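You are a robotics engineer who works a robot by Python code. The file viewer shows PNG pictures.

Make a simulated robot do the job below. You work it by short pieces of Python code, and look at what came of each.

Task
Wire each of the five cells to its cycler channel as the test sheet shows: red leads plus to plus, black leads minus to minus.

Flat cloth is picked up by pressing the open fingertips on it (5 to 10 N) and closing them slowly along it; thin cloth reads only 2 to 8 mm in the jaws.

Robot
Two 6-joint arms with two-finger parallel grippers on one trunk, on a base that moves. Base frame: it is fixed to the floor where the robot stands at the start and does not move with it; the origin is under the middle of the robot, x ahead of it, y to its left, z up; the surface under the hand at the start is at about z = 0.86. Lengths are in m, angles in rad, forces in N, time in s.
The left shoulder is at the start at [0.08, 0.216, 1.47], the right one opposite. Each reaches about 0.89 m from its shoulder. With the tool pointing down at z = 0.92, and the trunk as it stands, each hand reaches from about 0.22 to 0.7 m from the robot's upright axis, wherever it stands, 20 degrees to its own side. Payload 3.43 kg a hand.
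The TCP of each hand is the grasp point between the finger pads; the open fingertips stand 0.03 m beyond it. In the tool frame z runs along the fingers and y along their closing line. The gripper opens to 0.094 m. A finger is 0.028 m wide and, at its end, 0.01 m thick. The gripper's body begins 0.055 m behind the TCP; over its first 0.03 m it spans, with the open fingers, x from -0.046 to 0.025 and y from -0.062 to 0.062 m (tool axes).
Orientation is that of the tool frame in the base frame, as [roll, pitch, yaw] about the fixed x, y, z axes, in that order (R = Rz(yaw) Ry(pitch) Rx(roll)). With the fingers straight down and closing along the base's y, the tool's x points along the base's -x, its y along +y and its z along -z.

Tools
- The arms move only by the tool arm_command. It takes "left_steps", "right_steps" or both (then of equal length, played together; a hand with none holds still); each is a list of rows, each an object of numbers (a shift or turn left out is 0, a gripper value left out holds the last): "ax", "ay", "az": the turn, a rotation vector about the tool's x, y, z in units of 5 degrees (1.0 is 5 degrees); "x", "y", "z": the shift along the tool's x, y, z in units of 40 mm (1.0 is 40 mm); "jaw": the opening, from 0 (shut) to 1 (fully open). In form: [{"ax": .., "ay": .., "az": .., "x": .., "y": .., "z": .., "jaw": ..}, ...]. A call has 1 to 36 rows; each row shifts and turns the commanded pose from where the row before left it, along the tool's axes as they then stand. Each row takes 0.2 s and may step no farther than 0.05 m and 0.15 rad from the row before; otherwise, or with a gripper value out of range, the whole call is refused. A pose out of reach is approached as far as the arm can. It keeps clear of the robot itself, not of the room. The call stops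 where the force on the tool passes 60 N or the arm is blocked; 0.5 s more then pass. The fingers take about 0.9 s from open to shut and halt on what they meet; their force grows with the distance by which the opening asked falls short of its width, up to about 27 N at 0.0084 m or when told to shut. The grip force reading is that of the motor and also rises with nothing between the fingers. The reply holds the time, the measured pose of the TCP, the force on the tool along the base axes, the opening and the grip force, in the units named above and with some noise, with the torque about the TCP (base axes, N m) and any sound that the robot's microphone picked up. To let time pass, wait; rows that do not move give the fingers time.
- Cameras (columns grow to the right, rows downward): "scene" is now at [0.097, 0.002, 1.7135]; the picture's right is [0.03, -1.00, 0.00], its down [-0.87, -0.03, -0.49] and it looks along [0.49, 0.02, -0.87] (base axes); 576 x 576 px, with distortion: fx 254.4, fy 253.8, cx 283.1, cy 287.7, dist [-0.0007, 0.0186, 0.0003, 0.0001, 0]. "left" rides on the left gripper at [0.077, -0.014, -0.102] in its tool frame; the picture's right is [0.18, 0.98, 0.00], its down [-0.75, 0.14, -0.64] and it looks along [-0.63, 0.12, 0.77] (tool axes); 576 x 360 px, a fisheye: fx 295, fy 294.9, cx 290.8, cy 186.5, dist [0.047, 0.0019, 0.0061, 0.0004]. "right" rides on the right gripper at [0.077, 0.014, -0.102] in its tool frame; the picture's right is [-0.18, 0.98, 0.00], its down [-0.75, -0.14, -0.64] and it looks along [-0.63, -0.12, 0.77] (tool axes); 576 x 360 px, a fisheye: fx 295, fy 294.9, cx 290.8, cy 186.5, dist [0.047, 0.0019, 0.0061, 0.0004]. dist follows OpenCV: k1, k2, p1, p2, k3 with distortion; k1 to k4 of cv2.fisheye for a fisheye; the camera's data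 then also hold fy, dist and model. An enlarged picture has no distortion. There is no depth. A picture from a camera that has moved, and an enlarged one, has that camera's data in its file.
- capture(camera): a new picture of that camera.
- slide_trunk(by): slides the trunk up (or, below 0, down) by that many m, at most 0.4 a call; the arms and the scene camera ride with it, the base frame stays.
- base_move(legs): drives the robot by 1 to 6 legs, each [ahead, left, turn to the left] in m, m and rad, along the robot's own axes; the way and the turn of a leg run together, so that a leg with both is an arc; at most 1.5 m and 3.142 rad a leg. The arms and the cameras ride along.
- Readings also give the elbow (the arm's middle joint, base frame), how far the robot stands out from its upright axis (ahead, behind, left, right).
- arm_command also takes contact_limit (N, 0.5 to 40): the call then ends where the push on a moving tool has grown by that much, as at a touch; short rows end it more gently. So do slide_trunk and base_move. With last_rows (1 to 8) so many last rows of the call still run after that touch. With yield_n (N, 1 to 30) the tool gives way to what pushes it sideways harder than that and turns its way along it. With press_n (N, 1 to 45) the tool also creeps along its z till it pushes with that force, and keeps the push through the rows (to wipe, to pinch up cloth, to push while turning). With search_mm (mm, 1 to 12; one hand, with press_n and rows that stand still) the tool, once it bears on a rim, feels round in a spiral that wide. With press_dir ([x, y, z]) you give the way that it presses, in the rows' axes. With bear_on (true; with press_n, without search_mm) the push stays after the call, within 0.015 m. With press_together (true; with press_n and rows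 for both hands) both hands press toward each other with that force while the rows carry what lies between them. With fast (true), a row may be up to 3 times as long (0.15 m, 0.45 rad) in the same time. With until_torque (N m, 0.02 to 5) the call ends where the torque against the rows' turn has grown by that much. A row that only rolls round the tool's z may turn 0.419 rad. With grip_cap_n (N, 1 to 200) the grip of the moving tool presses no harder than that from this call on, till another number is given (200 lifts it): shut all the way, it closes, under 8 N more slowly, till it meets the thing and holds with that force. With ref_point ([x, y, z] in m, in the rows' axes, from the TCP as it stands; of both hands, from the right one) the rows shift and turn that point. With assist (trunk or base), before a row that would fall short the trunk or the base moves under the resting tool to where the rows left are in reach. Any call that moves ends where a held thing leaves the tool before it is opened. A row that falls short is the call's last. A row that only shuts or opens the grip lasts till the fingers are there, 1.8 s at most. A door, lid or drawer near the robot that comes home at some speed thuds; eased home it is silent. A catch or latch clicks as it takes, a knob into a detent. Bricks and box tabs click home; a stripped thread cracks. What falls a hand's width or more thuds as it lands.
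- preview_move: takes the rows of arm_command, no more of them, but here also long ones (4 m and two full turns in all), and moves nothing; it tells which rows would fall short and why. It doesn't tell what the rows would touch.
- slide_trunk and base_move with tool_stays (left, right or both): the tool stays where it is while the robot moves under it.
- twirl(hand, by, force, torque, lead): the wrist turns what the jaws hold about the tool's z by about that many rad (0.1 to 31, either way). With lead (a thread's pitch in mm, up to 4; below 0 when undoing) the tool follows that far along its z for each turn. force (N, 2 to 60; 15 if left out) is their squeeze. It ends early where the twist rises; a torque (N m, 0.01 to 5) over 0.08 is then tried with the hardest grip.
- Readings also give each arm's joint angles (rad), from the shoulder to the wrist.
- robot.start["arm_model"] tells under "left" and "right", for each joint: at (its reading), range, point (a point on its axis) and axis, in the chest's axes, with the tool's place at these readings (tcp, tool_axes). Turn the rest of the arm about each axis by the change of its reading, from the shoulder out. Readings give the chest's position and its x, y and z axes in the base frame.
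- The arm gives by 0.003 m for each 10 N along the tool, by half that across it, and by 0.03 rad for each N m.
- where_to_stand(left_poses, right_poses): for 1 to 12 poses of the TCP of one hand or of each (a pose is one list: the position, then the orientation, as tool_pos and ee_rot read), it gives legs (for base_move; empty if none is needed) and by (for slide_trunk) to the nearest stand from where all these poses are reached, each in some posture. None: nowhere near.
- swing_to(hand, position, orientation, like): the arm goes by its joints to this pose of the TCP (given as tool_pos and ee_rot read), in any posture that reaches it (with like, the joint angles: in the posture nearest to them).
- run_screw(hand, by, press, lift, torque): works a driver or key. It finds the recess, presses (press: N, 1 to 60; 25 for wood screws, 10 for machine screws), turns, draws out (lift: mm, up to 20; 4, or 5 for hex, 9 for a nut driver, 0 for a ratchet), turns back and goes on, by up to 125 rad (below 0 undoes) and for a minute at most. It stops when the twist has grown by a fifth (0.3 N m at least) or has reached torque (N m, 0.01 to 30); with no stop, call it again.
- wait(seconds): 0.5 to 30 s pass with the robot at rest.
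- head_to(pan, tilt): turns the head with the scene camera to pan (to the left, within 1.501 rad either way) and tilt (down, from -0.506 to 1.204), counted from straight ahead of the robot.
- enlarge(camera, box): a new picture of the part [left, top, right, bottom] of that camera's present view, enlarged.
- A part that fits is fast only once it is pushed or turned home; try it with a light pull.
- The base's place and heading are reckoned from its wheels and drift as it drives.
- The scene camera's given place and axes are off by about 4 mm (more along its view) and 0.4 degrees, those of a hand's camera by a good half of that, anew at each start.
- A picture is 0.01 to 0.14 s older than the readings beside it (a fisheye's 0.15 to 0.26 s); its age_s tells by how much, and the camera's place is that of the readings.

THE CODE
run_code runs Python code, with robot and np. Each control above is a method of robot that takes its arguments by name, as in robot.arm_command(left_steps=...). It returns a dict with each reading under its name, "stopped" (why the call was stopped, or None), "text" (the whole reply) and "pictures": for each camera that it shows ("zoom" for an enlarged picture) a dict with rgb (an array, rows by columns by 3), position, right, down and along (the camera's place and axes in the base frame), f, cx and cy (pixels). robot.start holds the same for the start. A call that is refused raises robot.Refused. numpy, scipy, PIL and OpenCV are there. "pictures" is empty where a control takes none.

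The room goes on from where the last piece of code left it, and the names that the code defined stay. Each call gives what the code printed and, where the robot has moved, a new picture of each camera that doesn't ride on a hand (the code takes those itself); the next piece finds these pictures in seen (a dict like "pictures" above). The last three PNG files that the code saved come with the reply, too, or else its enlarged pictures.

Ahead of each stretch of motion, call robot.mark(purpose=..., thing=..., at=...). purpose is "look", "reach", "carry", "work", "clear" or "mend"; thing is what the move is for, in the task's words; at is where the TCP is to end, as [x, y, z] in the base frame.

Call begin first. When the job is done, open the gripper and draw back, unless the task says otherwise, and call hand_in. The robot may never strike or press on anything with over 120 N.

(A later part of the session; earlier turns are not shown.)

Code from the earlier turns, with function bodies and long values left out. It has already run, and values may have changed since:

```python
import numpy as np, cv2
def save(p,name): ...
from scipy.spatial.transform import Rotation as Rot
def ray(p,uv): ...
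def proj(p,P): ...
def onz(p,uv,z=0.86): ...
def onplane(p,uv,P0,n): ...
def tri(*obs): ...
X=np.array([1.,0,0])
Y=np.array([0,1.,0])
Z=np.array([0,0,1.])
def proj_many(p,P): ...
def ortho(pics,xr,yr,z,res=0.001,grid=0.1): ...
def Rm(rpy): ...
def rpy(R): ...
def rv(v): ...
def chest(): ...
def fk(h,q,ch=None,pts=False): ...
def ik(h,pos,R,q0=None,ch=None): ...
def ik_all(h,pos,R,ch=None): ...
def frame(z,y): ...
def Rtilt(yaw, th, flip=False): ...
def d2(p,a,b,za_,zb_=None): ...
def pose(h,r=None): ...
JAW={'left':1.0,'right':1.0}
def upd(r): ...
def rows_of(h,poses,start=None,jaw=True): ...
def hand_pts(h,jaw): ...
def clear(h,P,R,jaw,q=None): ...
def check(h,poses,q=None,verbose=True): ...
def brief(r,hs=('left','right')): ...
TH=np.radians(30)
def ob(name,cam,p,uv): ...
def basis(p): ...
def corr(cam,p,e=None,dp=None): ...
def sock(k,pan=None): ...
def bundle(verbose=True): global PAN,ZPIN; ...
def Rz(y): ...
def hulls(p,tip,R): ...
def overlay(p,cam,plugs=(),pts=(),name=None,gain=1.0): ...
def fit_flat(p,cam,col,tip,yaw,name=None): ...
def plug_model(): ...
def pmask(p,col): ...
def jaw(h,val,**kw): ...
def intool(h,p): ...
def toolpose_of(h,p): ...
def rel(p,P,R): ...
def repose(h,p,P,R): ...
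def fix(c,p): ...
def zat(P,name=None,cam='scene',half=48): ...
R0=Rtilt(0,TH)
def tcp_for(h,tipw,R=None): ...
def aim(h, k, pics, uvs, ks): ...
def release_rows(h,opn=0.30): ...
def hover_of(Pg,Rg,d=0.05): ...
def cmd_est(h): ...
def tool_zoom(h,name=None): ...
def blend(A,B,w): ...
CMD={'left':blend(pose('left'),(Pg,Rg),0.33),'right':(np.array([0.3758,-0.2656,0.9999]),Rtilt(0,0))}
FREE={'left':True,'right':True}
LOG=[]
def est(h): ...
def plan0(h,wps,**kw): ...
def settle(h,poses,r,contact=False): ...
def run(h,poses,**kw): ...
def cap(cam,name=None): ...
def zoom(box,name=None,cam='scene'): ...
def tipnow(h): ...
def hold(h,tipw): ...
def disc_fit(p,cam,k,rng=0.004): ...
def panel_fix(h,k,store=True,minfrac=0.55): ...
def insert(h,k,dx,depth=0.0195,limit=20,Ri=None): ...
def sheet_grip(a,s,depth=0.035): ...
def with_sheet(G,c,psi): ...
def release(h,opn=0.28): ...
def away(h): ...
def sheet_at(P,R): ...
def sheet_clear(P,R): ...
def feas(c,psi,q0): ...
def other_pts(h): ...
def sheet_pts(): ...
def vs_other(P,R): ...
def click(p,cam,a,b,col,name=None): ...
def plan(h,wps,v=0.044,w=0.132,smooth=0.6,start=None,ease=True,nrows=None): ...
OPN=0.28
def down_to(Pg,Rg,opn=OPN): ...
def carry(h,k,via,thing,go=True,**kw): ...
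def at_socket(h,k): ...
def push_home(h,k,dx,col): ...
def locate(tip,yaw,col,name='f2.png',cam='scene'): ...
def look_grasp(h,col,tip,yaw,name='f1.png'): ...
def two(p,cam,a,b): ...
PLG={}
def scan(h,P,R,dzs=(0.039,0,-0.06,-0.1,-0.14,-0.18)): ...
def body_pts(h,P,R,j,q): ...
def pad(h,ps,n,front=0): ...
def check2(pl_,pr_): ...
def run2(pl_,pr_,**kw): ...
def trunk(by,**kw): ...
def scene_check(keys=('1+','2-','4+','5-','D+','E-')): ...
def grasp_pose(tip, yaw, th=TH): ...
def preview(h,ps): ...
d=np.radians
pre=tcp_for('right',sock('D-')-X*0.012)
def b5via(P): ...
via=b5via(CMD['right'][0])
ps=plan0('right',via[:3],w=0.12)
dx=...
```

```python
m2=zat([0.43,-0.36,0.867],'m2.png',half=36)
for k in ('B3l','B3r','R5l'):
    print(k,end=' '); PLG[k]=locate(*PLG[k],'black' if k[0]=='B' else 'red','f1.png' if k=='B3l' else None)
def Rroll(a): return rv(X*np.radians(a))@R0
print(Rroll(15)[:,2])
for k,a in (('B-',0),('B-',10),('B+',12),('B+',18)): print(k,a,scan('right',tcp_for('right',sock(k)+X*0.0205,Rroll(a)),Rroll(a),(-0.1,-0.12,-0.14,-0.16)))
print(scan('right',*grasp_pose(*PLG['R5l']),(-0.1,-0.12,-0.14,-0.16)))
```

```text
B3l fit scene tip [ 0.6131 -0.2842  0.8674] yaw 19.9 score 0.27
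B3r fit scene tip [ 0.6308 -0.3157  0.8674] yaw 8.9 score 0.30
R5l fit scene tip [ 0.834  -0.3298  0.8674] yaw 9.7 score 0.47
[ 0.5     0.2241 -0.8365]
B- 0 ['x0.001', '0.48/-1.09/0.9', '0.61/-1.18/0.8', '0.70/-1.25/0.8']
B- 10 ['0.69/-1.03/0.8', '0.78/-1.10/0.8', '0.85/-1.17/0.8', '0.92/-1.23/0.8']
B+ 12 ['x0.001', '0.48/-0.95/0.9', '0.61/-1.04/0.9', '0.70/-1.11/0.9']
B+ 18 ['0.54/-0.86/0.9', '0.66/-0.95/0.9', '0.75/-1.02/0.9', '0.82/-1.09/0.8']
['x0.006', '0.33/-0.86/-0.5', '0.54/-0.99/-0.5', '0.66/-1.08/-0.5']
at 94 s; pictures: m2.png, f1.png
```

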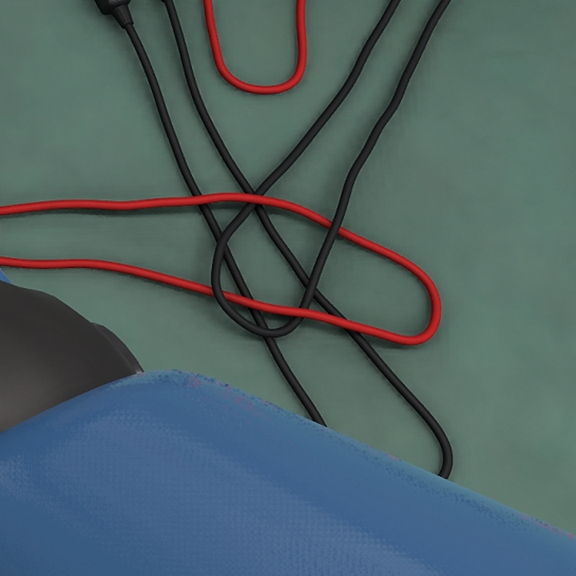

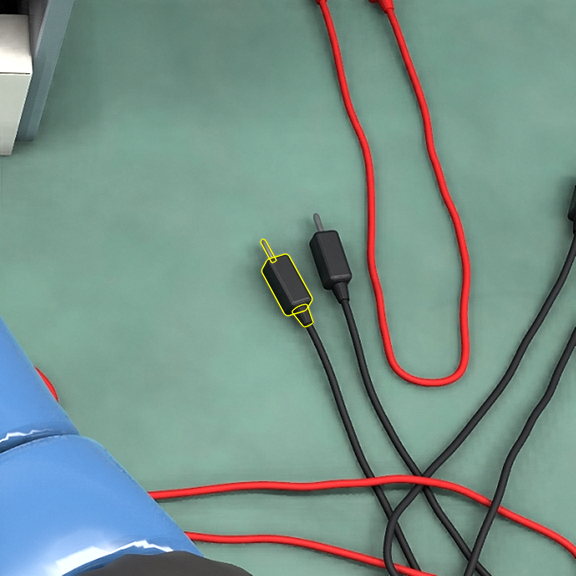

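```python
def trunk(by,**kw):
    r=upd(robot.slide_trunk(by=by,**kw)); brief(r); print('chest',r['chest position'],r['trunk travel left (down, up)'])
    for h in CMD:
        stay=kw.get('tool_stays') in (h,'both')
        t=(CMD[h][0]+(0 if stay else Z*by),CMD[h][1]); print('  ',h,'off',((pose(h)[0]-t[0])*1e3).round(1))
        CMD[h]=blend(t,pose(h),0.8 if stay or np.linalg.norm(pose(h)[0]-t[0])>0.004 else 0.35)
    return r
tip,yaw=PLG['B3l']; Pg,Rg=grasp_pose(tip,yaw); hv=hover_of(Pg,Rg,0.05)
robot.mark(purpose='reach',thing='black lead for cell B, first plug',at=Pg.tolist())
ps=plan0('right',away('right')+[(hv+Z*0.17,Rg,OPN)])
check('right',ps)
if preview('right',ps):
    r=run('right',ps)
    m2=zoom([260,250,420,410],'m2.png')
    r=trunk(-0.17)
    zz=zat(tip-Rz(yaw)[:,0]*0.03,None,'right',half=60); fit_flat(zz,'right','black',tip,yaw,'f1.png')
```

```text
right 11 rows; ik err 0.0000 dq 0.22 {'table': (0.051, 0), 'cycler': (0.016, 0), 'sheet': (0.545, 0)} q [ 0.33  0.19  0.    1.96  0.32 -1.72 -0.56]
every row is in reach
right p [ 0.5454 -0.3078  1.1119] rpy [ 179.6   30.  -160. ] F [-0.5, -0.2, -0.5] T [0.02, -0.01, 0.02] gap 0.0257 grip 0.1
t 96.2 stopped None ["right joints allow a turn about the tool's z of: [3.491, -2.443]"]
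  err mm [-0.9  0.6 -1. ] deg [0.3  0.14 0.28]
left p [0.3998 0.4996 0.9193] rpy [179.9  32.2 170.1] F [-0.7, -0.5, 0.1] T [0.01, -0.03, -0.01] gap 0.0258 grip 0.0
right p [ 0.546  -0.307   0.9433] rpy [ 179.6   30.  -160.1] F [-0.2, 0.0, -0.3] T [0.0, -0.02, 0.03] gap 0.0257 grip 0.0
t 98.8 stopped None []
chest [-0.0003, 0.0007, 1.3303] [-0.661, 0.179]
   left off [-0.1 -0.7 -0.8]
   right off [-0.1  1.2  0.6]
fit right tip [ 0.6108 -0.2852  0.8674] yaw 19.7 score 0.27
at 99 s; pictures: scene, m2.png, f1.png
```

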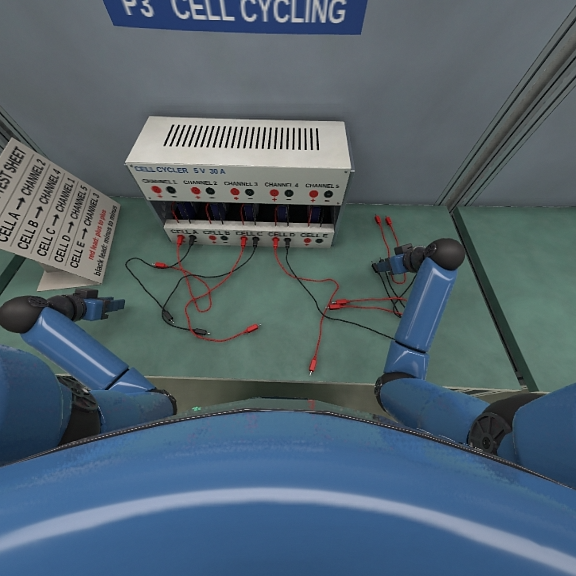

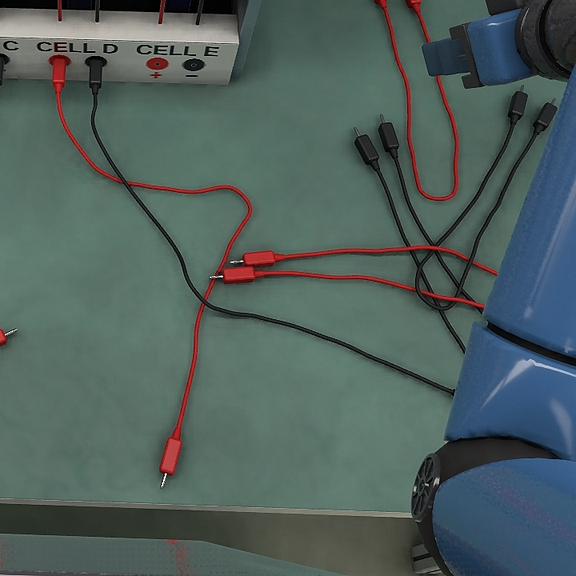

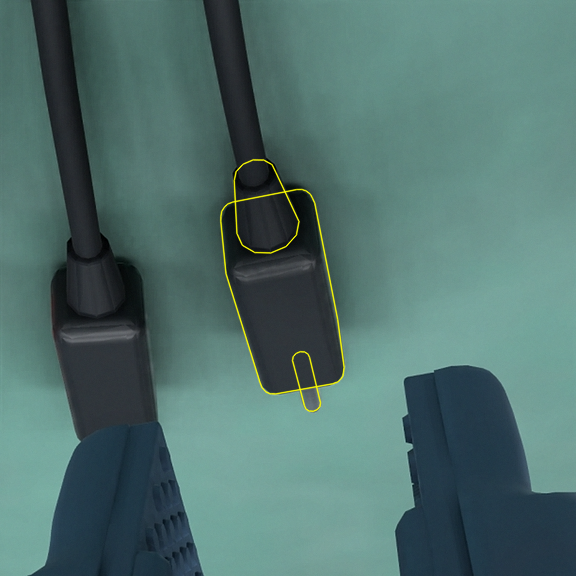

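```python
tip=tip+np.array([-0.0011,-0.0005,0]); Pg,Rg=grasp_pose(tip,yaw)
r=run('right',plan0('right',down_to(Pg,Rg)[1:])); look_grasp('right','black',tip,yaw)
```

```text
right p [ 0.5673 -0.3013  0.9005] rpy [-179.    30.6 -159.7] F [-2.8, -1.7, 10.9] T [-0.21, -0.14, -0.12] gap 0.0261 grip 0.4
t 100.0 stopped None ["right joints allow a turn about the tool's z of: [3.491, -2.269]"]
  err mm [-1.4 -0.9  5.9] deg [-0.57 -0.84 -0.05]
fit right tip [ 0.612  -0.286   0.8674] yaw 19.3 score 0.23
  along diff 0.4 mm, side -1.3 mm, yaw diff -0.6
tip in tool [-0.0239 -0.0003  0.0527]
at 100 s; pictures: scene, f1.png
```

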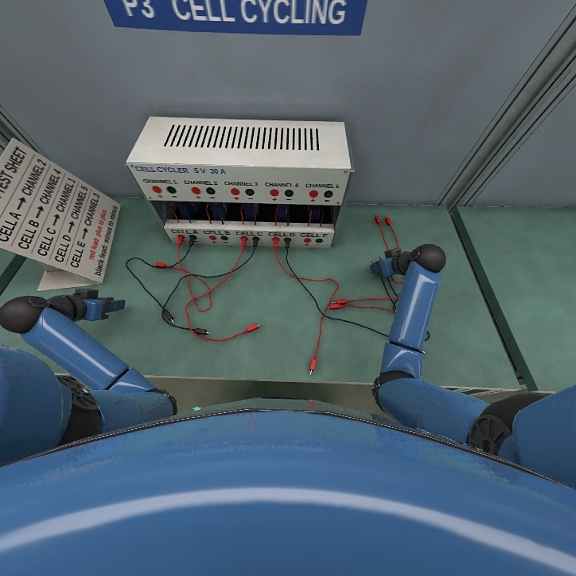

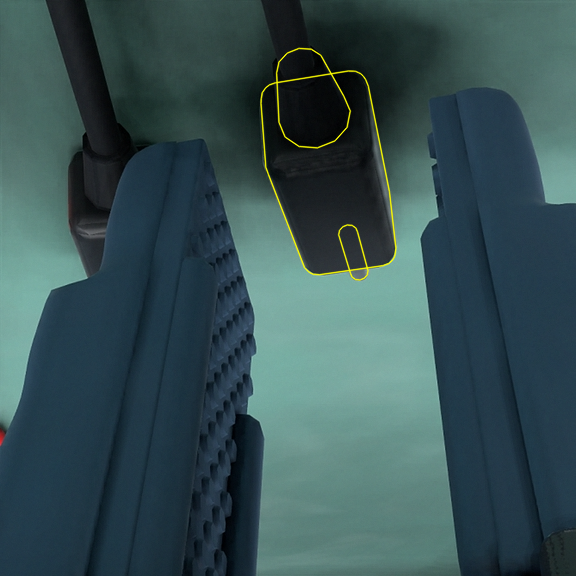

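```python
def settle(h,poses,r,contact=False):
    tgt=poses[-1]; P,R=pose(h); F=np.array(r[h+'_force'])
    if poses[-1][2] is not None: JAW[h]=poses[-1][2]
    e=P-tgt[0]; ea=np.degrees(Rot.from_matrix(R@tgt[1].T).as_rotvec())
    if r['stopped'] is None and np.linalg.norm(F)<3.5 and np.linalg.norm(e)<0.005 and np.linalg.norm(ea)<2:
        CMD[h]=blend(tgt[:2],(P,R),0.25); FREE[h]=True; LOG.append((h,e,ea))
    else:
        FREE[h]=False; c=P-F*0.00045
        if r['stopped'] is None and np.linalg.norm(c-tgt[0])<0.005: CMD[h]=(tgt[0],tgt[1])
        elif contact:
            d_=tgt[0]-CMD[h][0]; d_/=np.linalg.norm(d_); CMD[h]=(CMD[h][0]+d_*((c-CMD[h][0])@d_),tgt[1])
        else: CMD[h]=(c,R)
    print('  err mm',(e*1e3).round(1),'deg',ea.round(2))
CMD['right']=(Pg,Rg)
side=Rg[:,1]*0.0007
robot.mark(purpose='mend',thing='black lead for cell B, first plug',at=Pg.tolist())
r=run('right',[(Pg+Z*0.009+side,Rg,0.205),(Pg+Z*0.009+side,Rg,0.205),(Pg+Z*0.009+side,Rg,0.205),(Pg+Z*0.004+side,Rg,0.205),(Pg+side,Rg,0.205)])
look_grasp('right','black',tip,yaw)
```

```text
right p [ 0.5675 -0.2998  0.8959] rpy [-179.9   29.7 -160.1] F [0.2, -0.6, 0.5] T [0.03, -0.01, 0.0] gap 0.019 grip 0.2
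t 101.3 stopped None ["right joints allow a turn about the tool's z of: [3.491, -2.269]"]
  err mm [-0.9 -0.1  1.3] deg [-0.16  0.22 -0.01]
fit right tip [ 0.6122 -0.2858  0.8674] yaw 19.4 score 0.22
  along diff 0.1 mm, side -1.1 mm, yaw diff -0.5
tip in tool [-0.0264 -0.002   0.0474]
at 101 s; pictures: scene, f1.png
```

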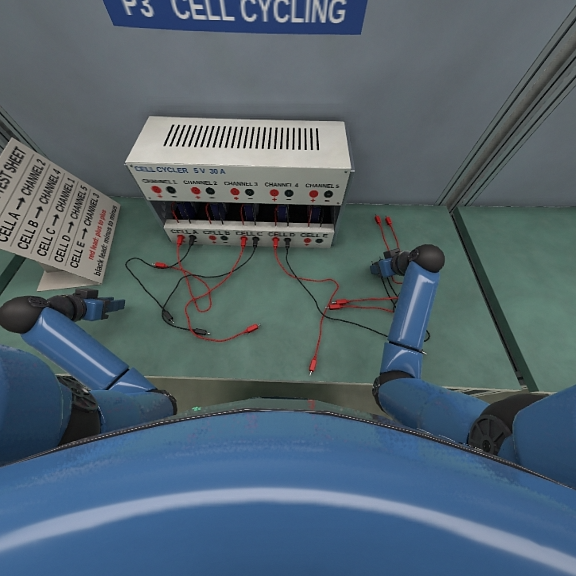

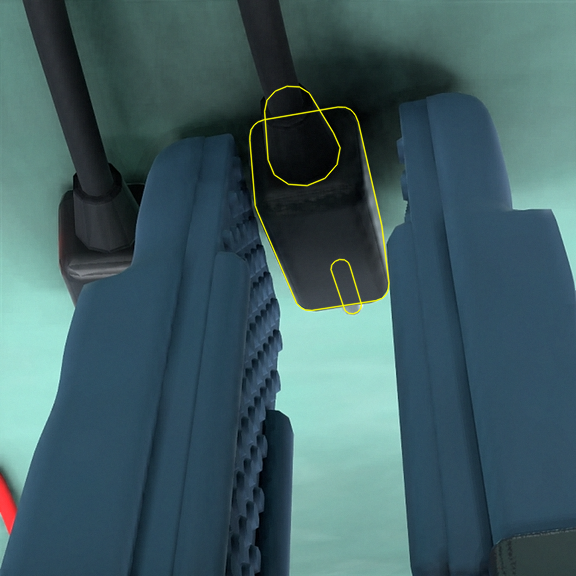

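```python
def carry(h,k,via,thing,go=True,Ri=None,**kw):
    Ri=R0 if Ri is None else Ri
    pre=tcp_for(h,sock(k)-X*0.012,Ri)
    ps=plan0(h,via+[(pre-X*0.018+Z*0.002,Ri,None,0.8),(pre,Ri,None,0.45)],**kw)
    e,w,q=check(h,ps)
    if e>1e-3 or not go or not preview(h,ps): print('NOT RUN'); return None
    robot.mark(purpose='carry',thing=thing,at=(pre+X*0.026).tolist())
    r=run(h,ps); return at_socket(h,k)
r=jaw('right',0)
P,R=CMD['right']; pre=tcp_for('right',sock('B-')-X*0.012)
dx=carry('right','B-',[(P+Z*0.03+X*0.008,R),(np.array([0.585,-0.22,0.945]),Rtilt(d(30),TH),None,0.8),(np.array([0.575,0.0,0.965]),Rtilt(d(35),TH),None,0.8),(np.array([0.57,0.16,0.965]),Rtilt(d(15),TH),None,0.8),(pre-X*0.04+Z*0.018,R0)],'black lead to cell B minus')
m2=zoom([250,210,470,430],'m2.png')
```

```text
right p [ 0.5684 -0.2993  0.8943] rpy [-179.8   30.1 -160.1] F [-0.7, -0.6, 0.6] T [0.03, -0.01, 0.01] gap 0.013 grip 26.9
t 102.1 stopped None ["right joints allow a turn about the tool's z of: [3.491, -2.269]"]
right 19 rows; ik err 0.0000 dq 0.18 {'table': (0.018, 0), 'cycler': (0.031, 18), 'sheet': (0.331, 17)} q [-0.79  0.81  0.    0.87 -0.38 -1.31  0.82]
every row is in reach
right p [0.6115 0.217  0.9278] rpy [-179.7   30.  -179.9] F [-0.4, 0.1, 0.7] T [0.01, 0.03, 0.01] gap 0.0129 grip 27.3
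t 106.3 stopped None ["right joints allow a turn about the tool's z of: [2.094, -3.84]"]
  err mm [ 2.9 -0.7 -0.9] deg [-0.28 -0.02 -0.01]
   A+ [0.74 1.38] seen 0.75
   A- [0.8  1.26] seen 0.74
   B+ [1.08 1.11] seen 1.00
   B- [1.47 0.9 ] seen 0.29
   C+ [2.01 0.62] seen 0.71
   C- [2.2  0.37] seen 0.74
   D+ [2.92 0.  ] seen 0.76
  tool is off by mm [-1.19 -1.43 -0.45]
  tip-sock mm [-11.5  -1.9  -1. ]
at 106 s; pictures: scene, h1.png, h2.png, m2.png
```

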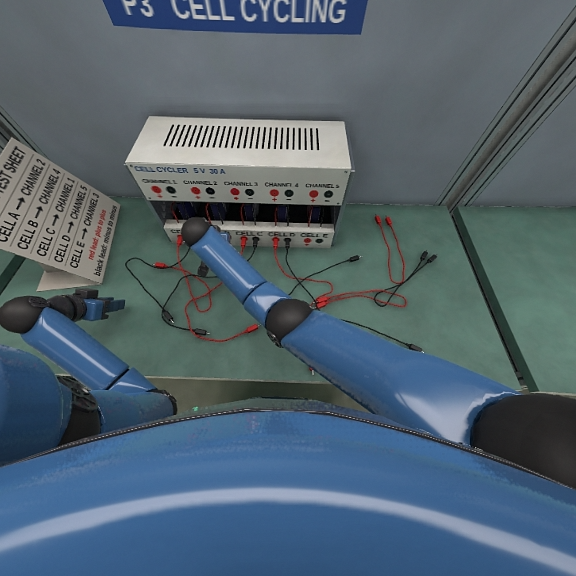

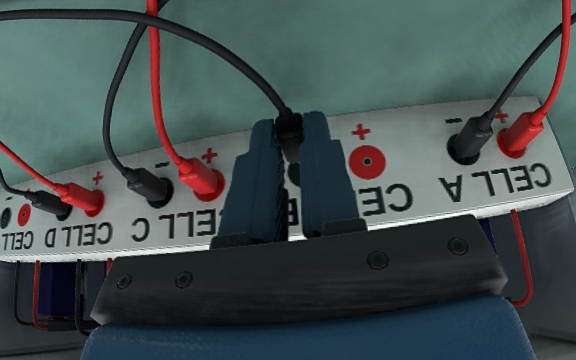

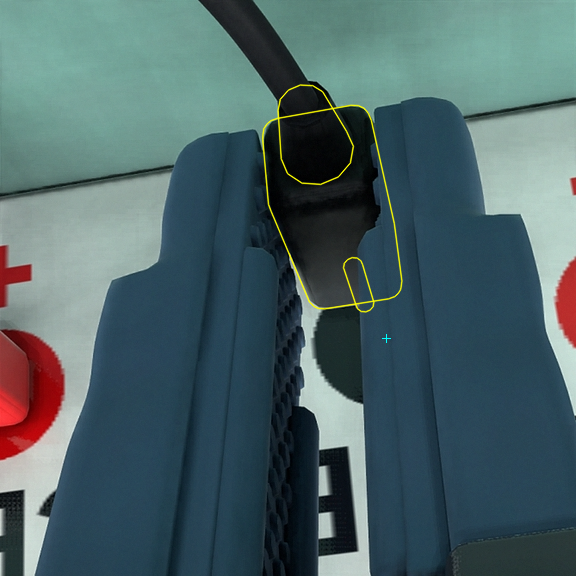

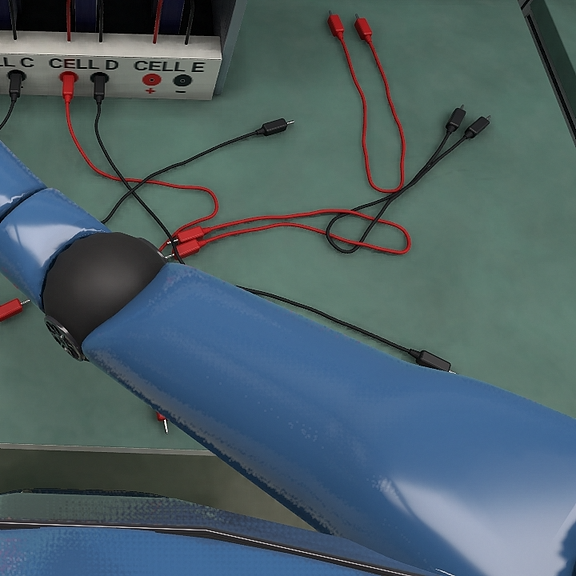

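```python
push_home('right','B-',dx,'black')
PLG['R5l']=locate(*PLG['R5l'],'red','f2.png'); PLG['R5r']=locate(*PLG['R5r'],'red',None)
tip,yaw=PLG['R5l']; Pg,Rg=grasp_pose(tip,yaw)
ps=plan0('right',away('right')+[(np.array([0.56,0.0,1.0]),R0),(np.array([0.60,-0.25,0.99]),Rtilt(d(5),TH)),(np.array([0.70,-0.345,0.97]),Rg)]+down_to(Pg,Rg))
check('right',ps); preview('right',ps)
```

```text
right p [0.6349 0.2182 0.928 ] rpy [-179.6   29.5 -180. ] F [-15.9, -2.8, 1.2] T [-0.08, 0.33, -0.09] gap 0.0129 grip 26.9
t 107.9 stopped None ["right joints allow a turn about the tool's z of: [2.094, -3.84]", 'heard: snap']
  err mm [-6.3 -1.3 -1.4] deg [-0.31  0.5  -0.18]
  tip-sock mm [14.1  0.1 -1.1]
released: F [0.5, -0.1, -1.1] gap 0.0259 off [ 1.8 -0.8 -1. ] []
fit scene tip [ 0.8333 -0.3298  0.8674] yaw 9.6 score 0.47
fit scene tip [ 0.8281 -0.3673  0.8674] yaw 11.2 score 0.48
right 21 rows; ik err 0.0000 dq 0.24 {'table': (0.002, 20), 'cycler': (0.02, 0), 'sheet': (0.338, 0)} q [ 0.23  0.92  0.    0.54  0.23 -0.99 -0.48]
every row is in reach
at 109 s; pictures: scene, h3.png, f2.png
```

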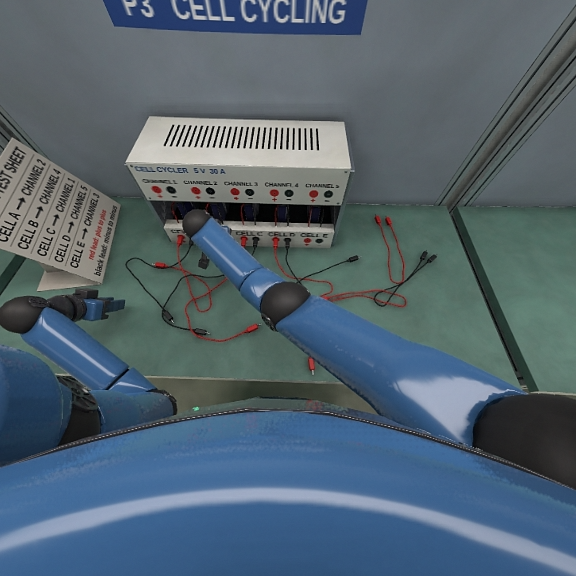

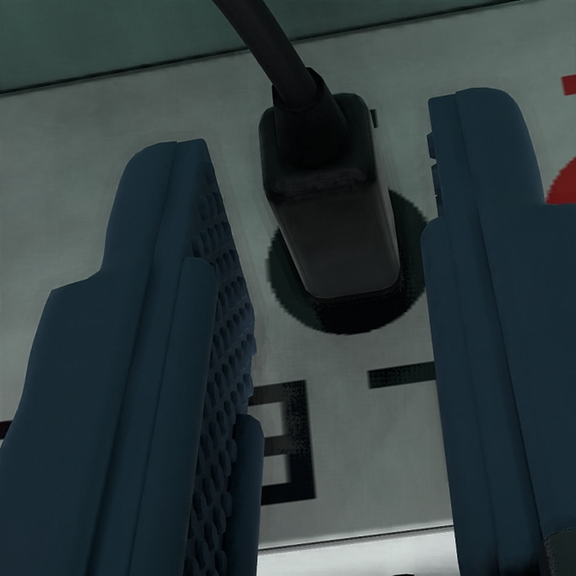

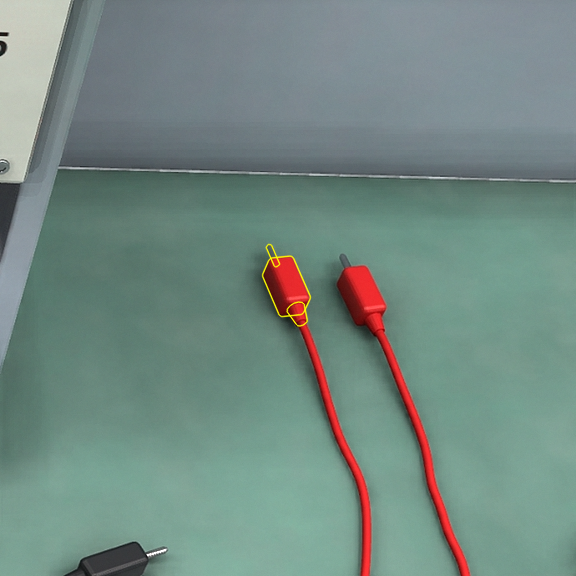

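```python
tip,yaw=click(m2,'scene',(294,121),(252,133),'black',None)
tip,yaw=locate(tip,yaw,'black','f2.png')
Pg,Rg=grasp_pose(tip,yaw)
ps=plan0('right',away('right')+[(np.array([0.555,0.02,1.0]),Rtilt(d(-35),TH))]+down_to(Pg,Rg))
e,w,q=check('right',ps)
if e<1e-3 and preview('right',ps):
    robot.mark(purpose='reach',thing='black lead of cell B, second plug',at=Pg.tolist())
    r=run('right',ps); look_grasp('right','black',tip,yaw)
```

```text
fit scene tip [ 0.632  -0.2541  0.8674] yaw -67.7 score 0.40
fit scene tip [ 0.6309 -0.2519  0.8674] yaw -67.7 score 0.31
right 15 rows; ik err 0.0000 dq 0.22 {'table': (0.002, 14), 'cycler': (0.006, 11), 'sheet': (0.338, 0)} q [-0.2   0.44  0.    1.4  -0.52 -1.72  1.27]
every row is in reach
right p [ 0.6134 -0.2091  0.8927] rpy [179.6  30.  112.5] F [0.0, 0.4, -0.3] T [0.0, 0.01, 0.02] gap 0.0259 grip 0.0
t 112.3 stopped None ["right joints allow a turn about the tool's z of: [1.745, -4.189]"]
  err mm [ 0.   0.2 -1.9] deg [ 0.18 -0.34  0.35]
fit right tip [ 0.6315 -0.2488  0.8674] yaw -67.2 score 0.23
  along diff 2.7 mm, side 1.7 mm, yaw diff 0.5
tip in tool [-0.0255  0.0014  0.0455]
at 112 s; pictures: scene, f2.png, f1.png
```

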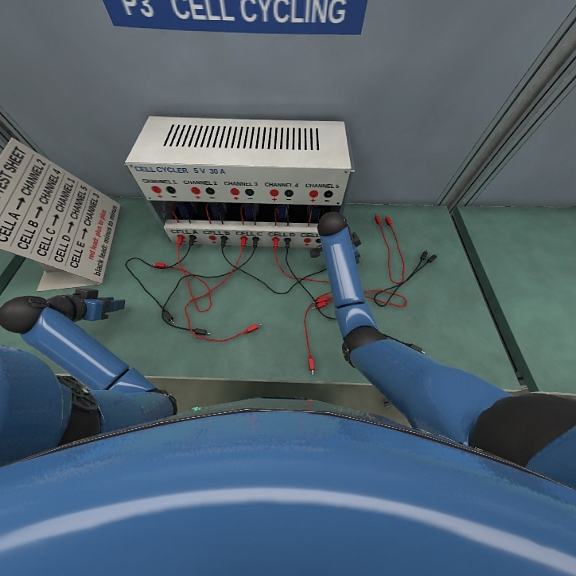

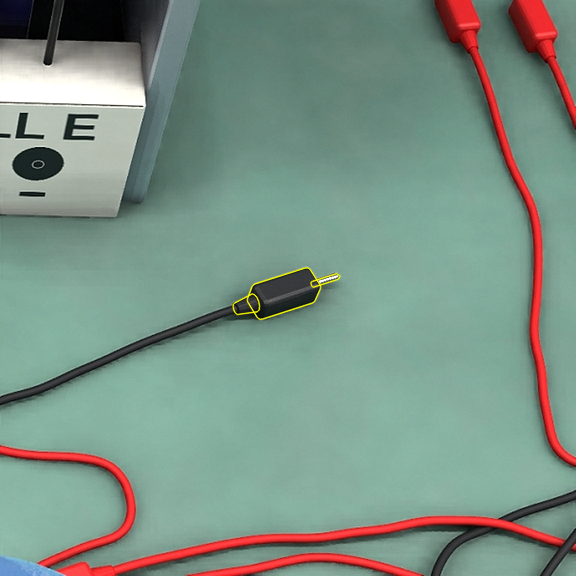

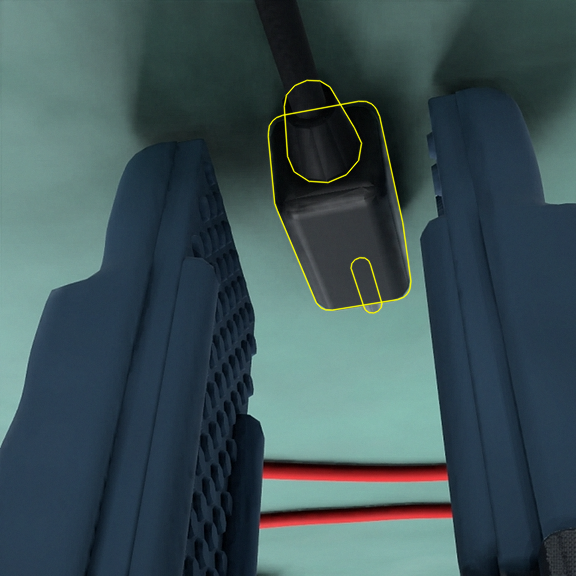

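```python
r=jaw('right',0)
P,R=CMD['right']; pre=tcp_for('right',sock('4-')-X*0.012)
dx=carry('right','4-',[(P+Z*0.035-X*0.018,R),(np.array([0.54,-0.12,1.04]),Rtilt(d(-35),d(33))),(pre-X*0.055-Y*0.012,Rtilt(d(-3),TH))],'black lead of cell B to channel 4 minus')
```

```text
right p [ 0.6137 -0.2089  0.8925] rpy [179.6  30.  111.8] F [0.1, 0.2, -0.1] T [0.0, -0.03, -0.01] gap 0.0129 grip 27.1
t 113.1 stopped None ["right joints allow a turn about the tool's z of: [1.745, -4.189]"]
right 13 rows; ik err 0.0154 dq 0.15 {'table': (0.019, 0), 'cycler': (0.014, 0), 'sheet': (0.605, 11)} q [-0.47  0.67  0.    1.8  -0.25 -1.99  0.31]
NOT RUN
at 113 s; pictures: scene
```

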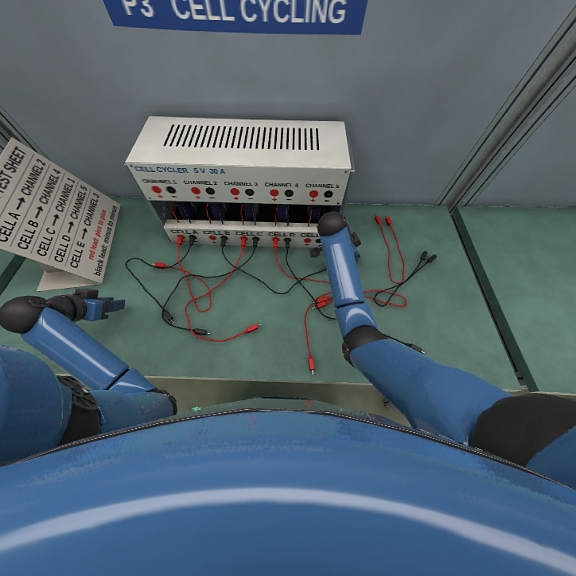

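```python
Ri=Rtilt(0,d(31)); pre=tcp_for('right',sock('4-')-X*0.012,Ri)
dx=carry('right','4-',[(P+Z*0.035-X*0.018,R),(np.array([0.555,-0.12,1.03]),Rtilt(d(-33),d(38))),(pre-X*0.045-Y*0.012-Z*0.004,Rtilt(d(-3),d(37)))],'black lead of cell B to channel 4 minus',Ri=Ri)
```

```text
right 13 rows; ik err 0.0000 dq 0.14 {'table': (0.018, 0), 'cycler': (0.014, 0), 'sheet': (0.604, 11)} q [-0.47  0.66  0.    1.82 -0.26 -1.97  0.31]
every row is in reach
right p [0.6104 0.0017 1.12  ] rpy [-179.7   31.2  180. ] F [0.4, -0.1, -0.7] T [0.0, 0.0, -0.01] gap 0.0129 grip 26.8
t 116.2 stopped None ["right joints allow a turn about the tool's z of: [2.618, -3.316]"]
  err mm [ 0.4 -0.4 -0.9] deg [-0.27 -0.23 -0.2 ]
   3+ [ 1.1  -0.26] seen 1.00
   3- [ 0.55 -0.36] seen 1.00
   4+ [ 0.14 -0.49] seen 1.00
   4- [-0.21 -0.54] seen 0.25
   5+ [-0.37 -0.76] seen 1.00
   5- [-0.55 -0.93] seen 1.00
  tool is off by mm [ 0.99 -0.1   0.12]
  tip-sock mm [-10.7  -0.5  -0.3]
at 116 s; pictures: scene, h1.png, h2.png
```

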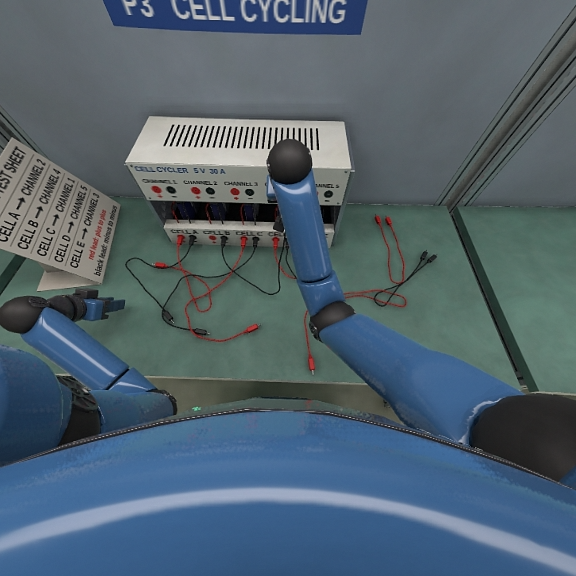

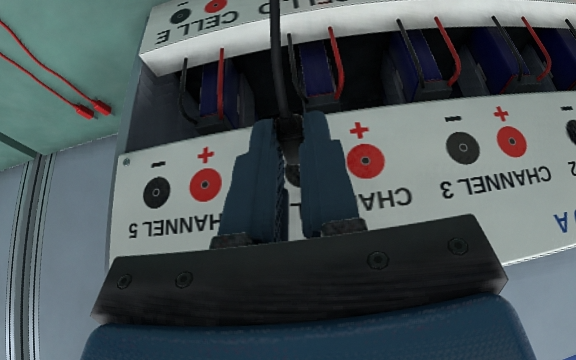

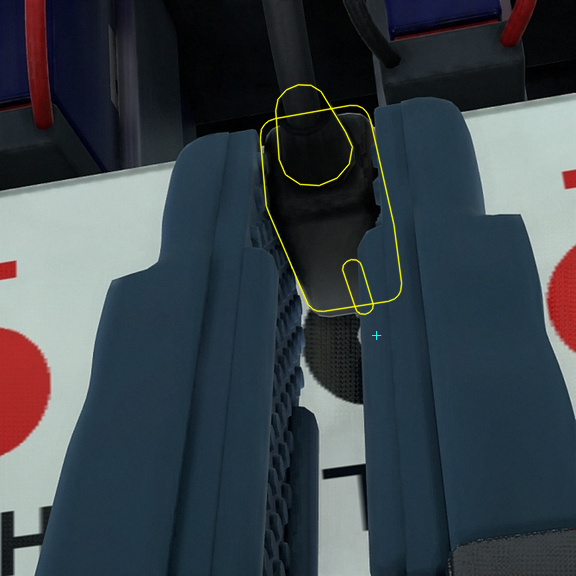

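```python
push_home('right','4-',dx*np.array([.5,1,1])+Z*0.0006,'black')
tip,yaw=PLG['R5l']; Pg,Rg=grasp_pose(tip,yaw)
P,R=CMD['right']
ps=plan0('right',[(P-X*0.012+Z*0.012,Rtilt(0,d(32))),(P-X*0.04+Z*0.04,Rtilt(0,d(40))),(np.array([0.575,-0.16,1.12]),Rtilt(0,d(40))),(np.array([0.63,-0.31,1.03]),Rtilt(d(6),d(34))),(np.array([0.72,-0.348,0.975]),Rg)]+down_to(Pg,Rg))
check('right',ps); preview('right',ps)
```

```text
right p [0.6344 0.0021 1.122 ] rpy [-179.6   30.   179.9] F [-17.6, -1.9, -2.0] T [-0.1, 0.5, -0.03] gap 0.0129 grip 26.7
t 118.0 stopped None ["right joints allow a turn about the tool's z of: [2.618, -3.316]", 'heard: snap']
  err mm [-7.4 -0.4  1.6] deg [-0.26  1.09 -0.23]
  tip-sock mm [12.  -0.4  0.2]
released: F [-0.1, -0.1, -0.3] gap 0.0272 off [-0.1  0.5 -0. ] []
right 17 rows; ik err 0.0000 dq 0.24 {'table': (0.002, 16), 'cycler': (0.019, 0), 'sheet': (0.611, 0)} q [ 0.23  0.92  0.    0.55  0.23 -0.99 -0.48]
every row is in reach
at 119 s; pictures: scene, h3.png
```

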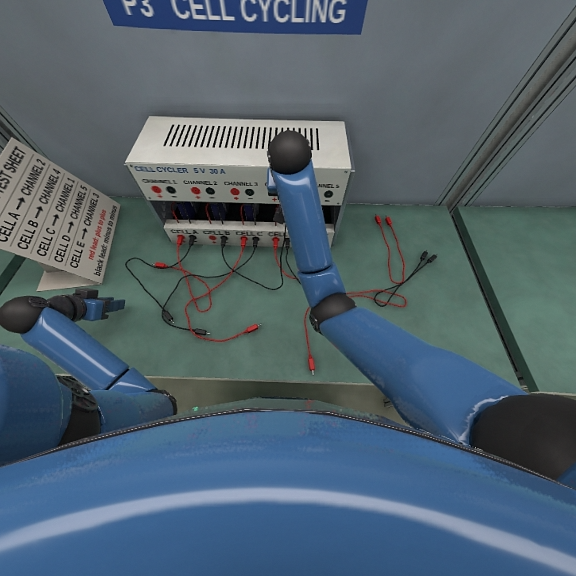

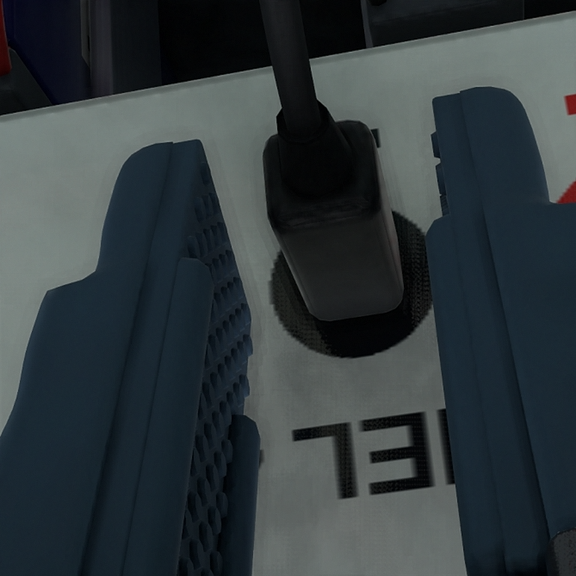

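```python
robot.mark(purpose='reach',thing='red lead for cell B, first plug',at=Pg.tolist())
r=run('right',ps); look_grasp('right','red',tip,yaw)
m2=zoom([170,160,410,400],'m2.png')
```

```text
right p [ 0.7883 -0.337   0.895 ] rpy [-180.    30.  -170.6] F [-0.8, 0.8, 0.7] T [-0.02, 0.02, 0.0] gap 0.0272 grip 0.0
t 123.2 stopped None ["right joints allow a turn about the tool's z of: [3.491, -2.443]"]
  err mm [0.3 0.5 0.4] deg [-0.03  0.03 -0.27]
fit right tip [ 0.8359 -0.3294  0.8674] yaw 9.3 score 0.37
  along diff -2.6 mm, side -0.0 mm, yaw diff -0.3
tip in tool [-0.0274 -0.0002  0.0468]
at 123 s; pictures: scene, f1.png, m2.png
```

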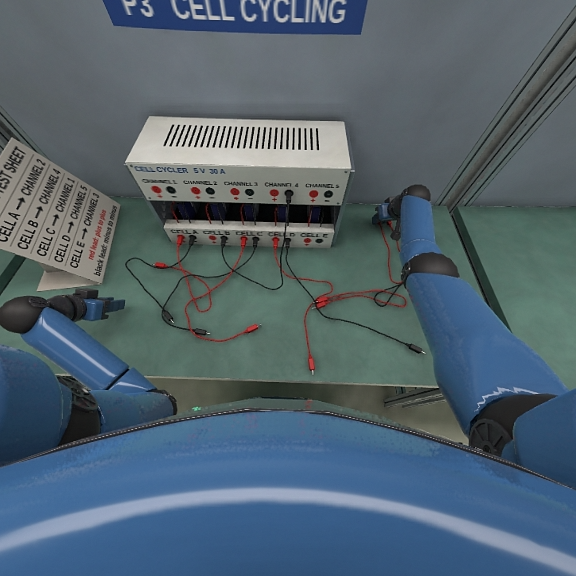

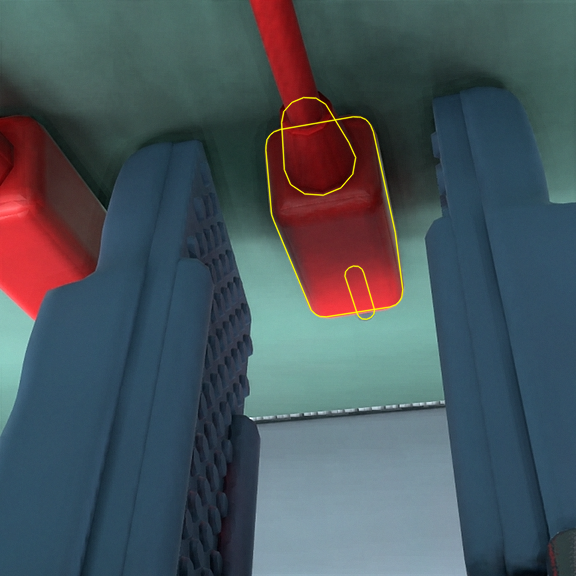

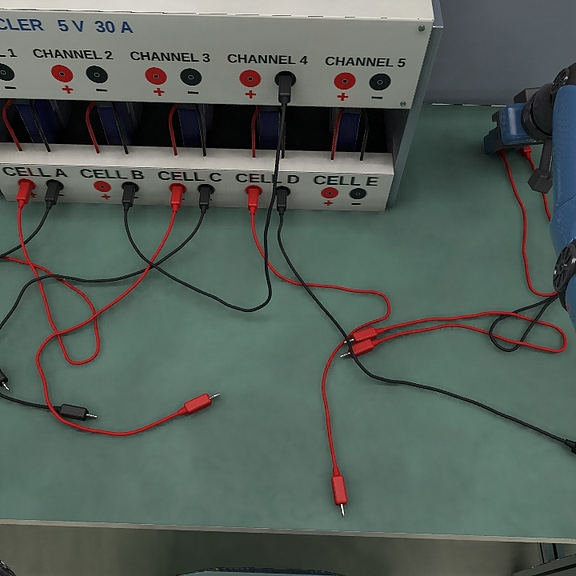

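```python
r=jaw('right',0)
P,R=CMD['right']; Ri=Rroll(15); pre=tcp_for('right',sock('B+')-X*0.012,Ri); print(pre)
via=[(P+Z*0.04-X*0.015,R),(np.array([0.62,-0.33,1.01]),Rtilt(d(15),d(38))),(np.array([0.45,-0.20,1.06]),Rtilt(d(30),d(52))),(np.array([0.41,0.03,1.06]),Rtilt(d(35),d(50))),(np.array([0.47,0.21,1.02]),Rtilt(d(25),d(40))),(pre-X*0.055+Z*0.03-Y*0.003,Ri)]
ps=plan0('right',via+[(pre,Ri)]); check('right',ps); preview('right',ps); check2(pad('left',[],len(ps)),ps)
```

```text
right p [ 0.7878 -0.3368  0.8952] rpy [-180.    30.  -170.6] F [0.5, 0.6, 0.7] T [-0.03, 0.01, 0.01] gap 0.0129 grip 27.0
t 123.9 stopped None ["right joints allow a turn about the tool's z of: [3.491, -2.443]"]
[0.6081 0.2508 0.9267]
right 26 rows; ik err 0.0053 dq 0.32 {'table': (0.021, 0), 'cycler': (0.032, 25), 'sheet': (0.316, 25)} q [-0.78  0.77  0.    0.93 -0.21 -1.15  0.88]
right hand would fall short: row 12, 13, 14 (row 12: joint 3 at its end (1 is at the shoulder); short by 0.032 m and 0.017 rad; another posture of the arm reaches the last pose; with assist the robot looks for a place from which the rows are in reach)
arm to arm min 0.155 at 19
at 124 s; pictures: scene
```

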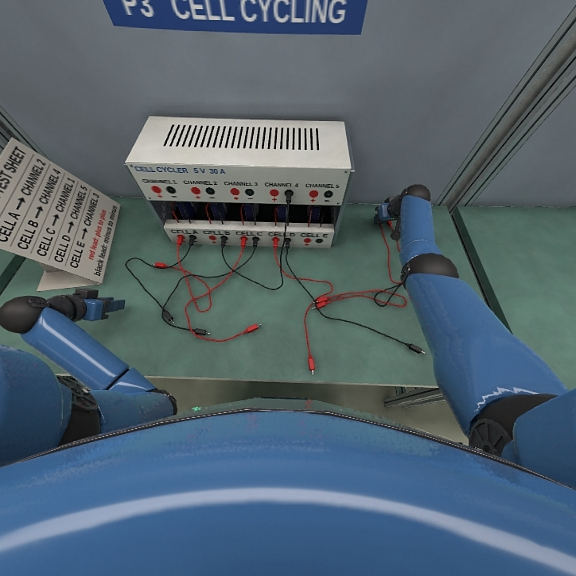

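```python
via=[(P+Z*0.04-X*0.015,R),(np.array([0.62,-0.33,1.01]),Rtilt(d(15),d(36))),(np.array([0.47,-0.19,1.035]),Rtilt(d(35),d(43))),(np.array([0.43,0.03,1.04]),Rtilt(d(38),d(42))),(np.array([0.48,0.21,1.015]),Rtilt(d(25),d(38))),(pre-X*0.055+Z*0.03-Y*0.003,Ri)]
dx=carry('right','B+',via,'red lead to cell B plus',Ri=Ri)
m2=zoom([250,190,470,410],'m2.png')
```

```text
right 27 rows; ik err 0.0000 dq 0.31 {'table': (0.02, 0), 'cycler': (0.032, 26), 'sheet': (0.315, 25)} q [-0.78  0.77  0.    0.93 -0.21 -1.15  0.88]
every row is in reach
right p [0.6064 0.2506 0.9261] rpy [162.8  28.6 171.5] F [0.7, 0.7, -0.3] T [0.01, 0.07, 0.01] gap 0.0129 grip 26.9
t 129.7 stopped None ["right joints allow a turn about the tool's z of: [2.094, -3.84]"]
  err mm [-1.7 -0.2 -0.6] deg [ 0.01  0.23 -0.03]
   A+ [ 1.89 -1.06] seen 0.74
   A- [ 1.21 -1.  ] seen 0.71
   B+ [ 0.33 -1.11] seen 0.29
   B- [-5.3   2.24] seen 0.14
   C+ [-0.38 -1.3 ] seen 0.71
   C- [-0.79 -1.54] seen 0.51
  tool is off by mm [ 1.61 -0.63  0.41]
  tip-sock mm [-11.4  -0.8  -0.1]
at 130 s; pictures: scene, h1.png, h2.png, m2.png
```

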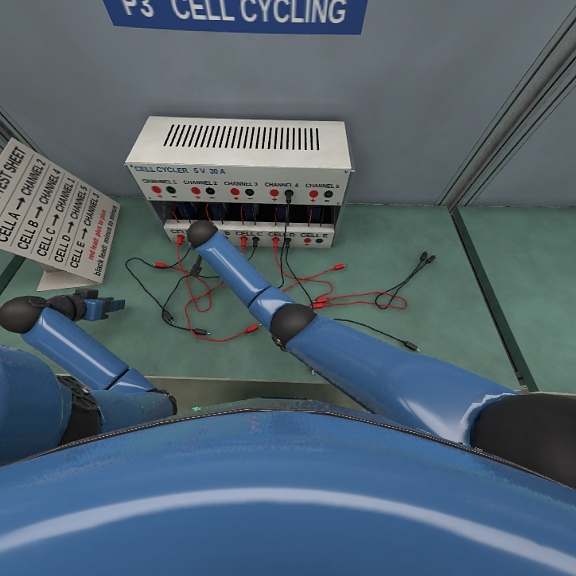

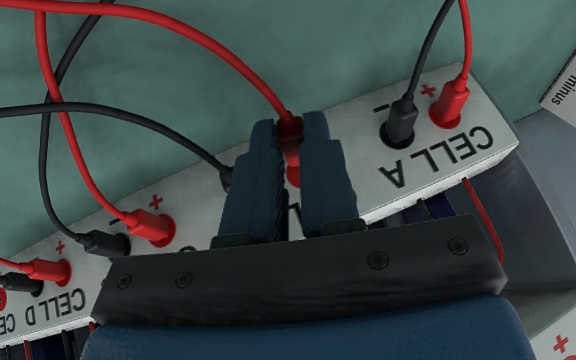

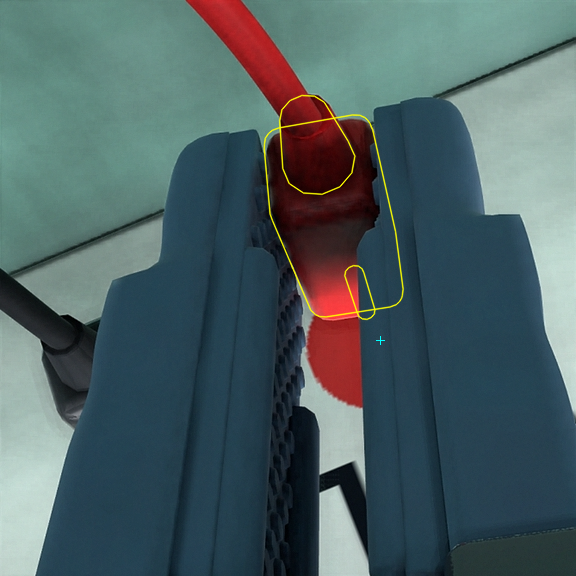

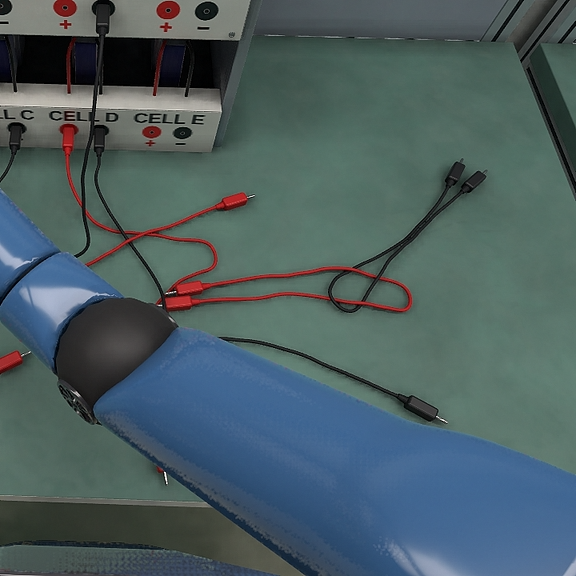

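```python
push_home('right','B+',dx*np.array([.5,1,1])+Z*0.0001,'red')
tip,yaw=click(m2,'scene',(255,196),(214,208),'red',None)
tip,yaw=locate(tip,yaw,'red','f2.png')
print(scan('right',*grasp_pose(tip,yaw)))
```

```text
right p [0.6324 0.2515 0.9269] rpy [163.4  28.3 171.8] F [-5.8, -1.1, -0.3] T [-0.02, 0.12, 0.05] gap 0.0129 grip 26.9
t 131.9 stopped stopped in row 6 (right hand): the force on the tool changed by as much as was asked; the commanded pose now lies on the row's line, as far along as the tool got ["right joints allow a turn about the tool's z of: [2.094, -3.84]", 'heard: snap', "stopped in row 6 (right hand): the force on the tool changed by as much as was asked; the commanded pose now lies on the row's line, as far along as the tool got"]
  err mm [-8.  -0.   0.4] deg [-0.44  0.59 -0.01]
  tip-sock mm [12.   0.5 -0.4]
released: F [-0.1, 0.1, 0.3] gap 0.0268 off [ 0.4 -0.3  0.5] []
fit scene tip [ 0.5957 -0.2001  0.8674] yaw -68.4 score 0.49
fit scene tip [ 0.5944 -0.1983  0.8674] yaw -68.8 score 0.47
['0.82/-1.29/1.7', '1.03/-1.43/1.6', '1.27/-1.61/1.5', '1.39/-1.72/1.4', '1.49/-1.82/1.4', '1.58/-1.92/1.3']
at 133 s; pictures: scene, h3.png, f2.png
```

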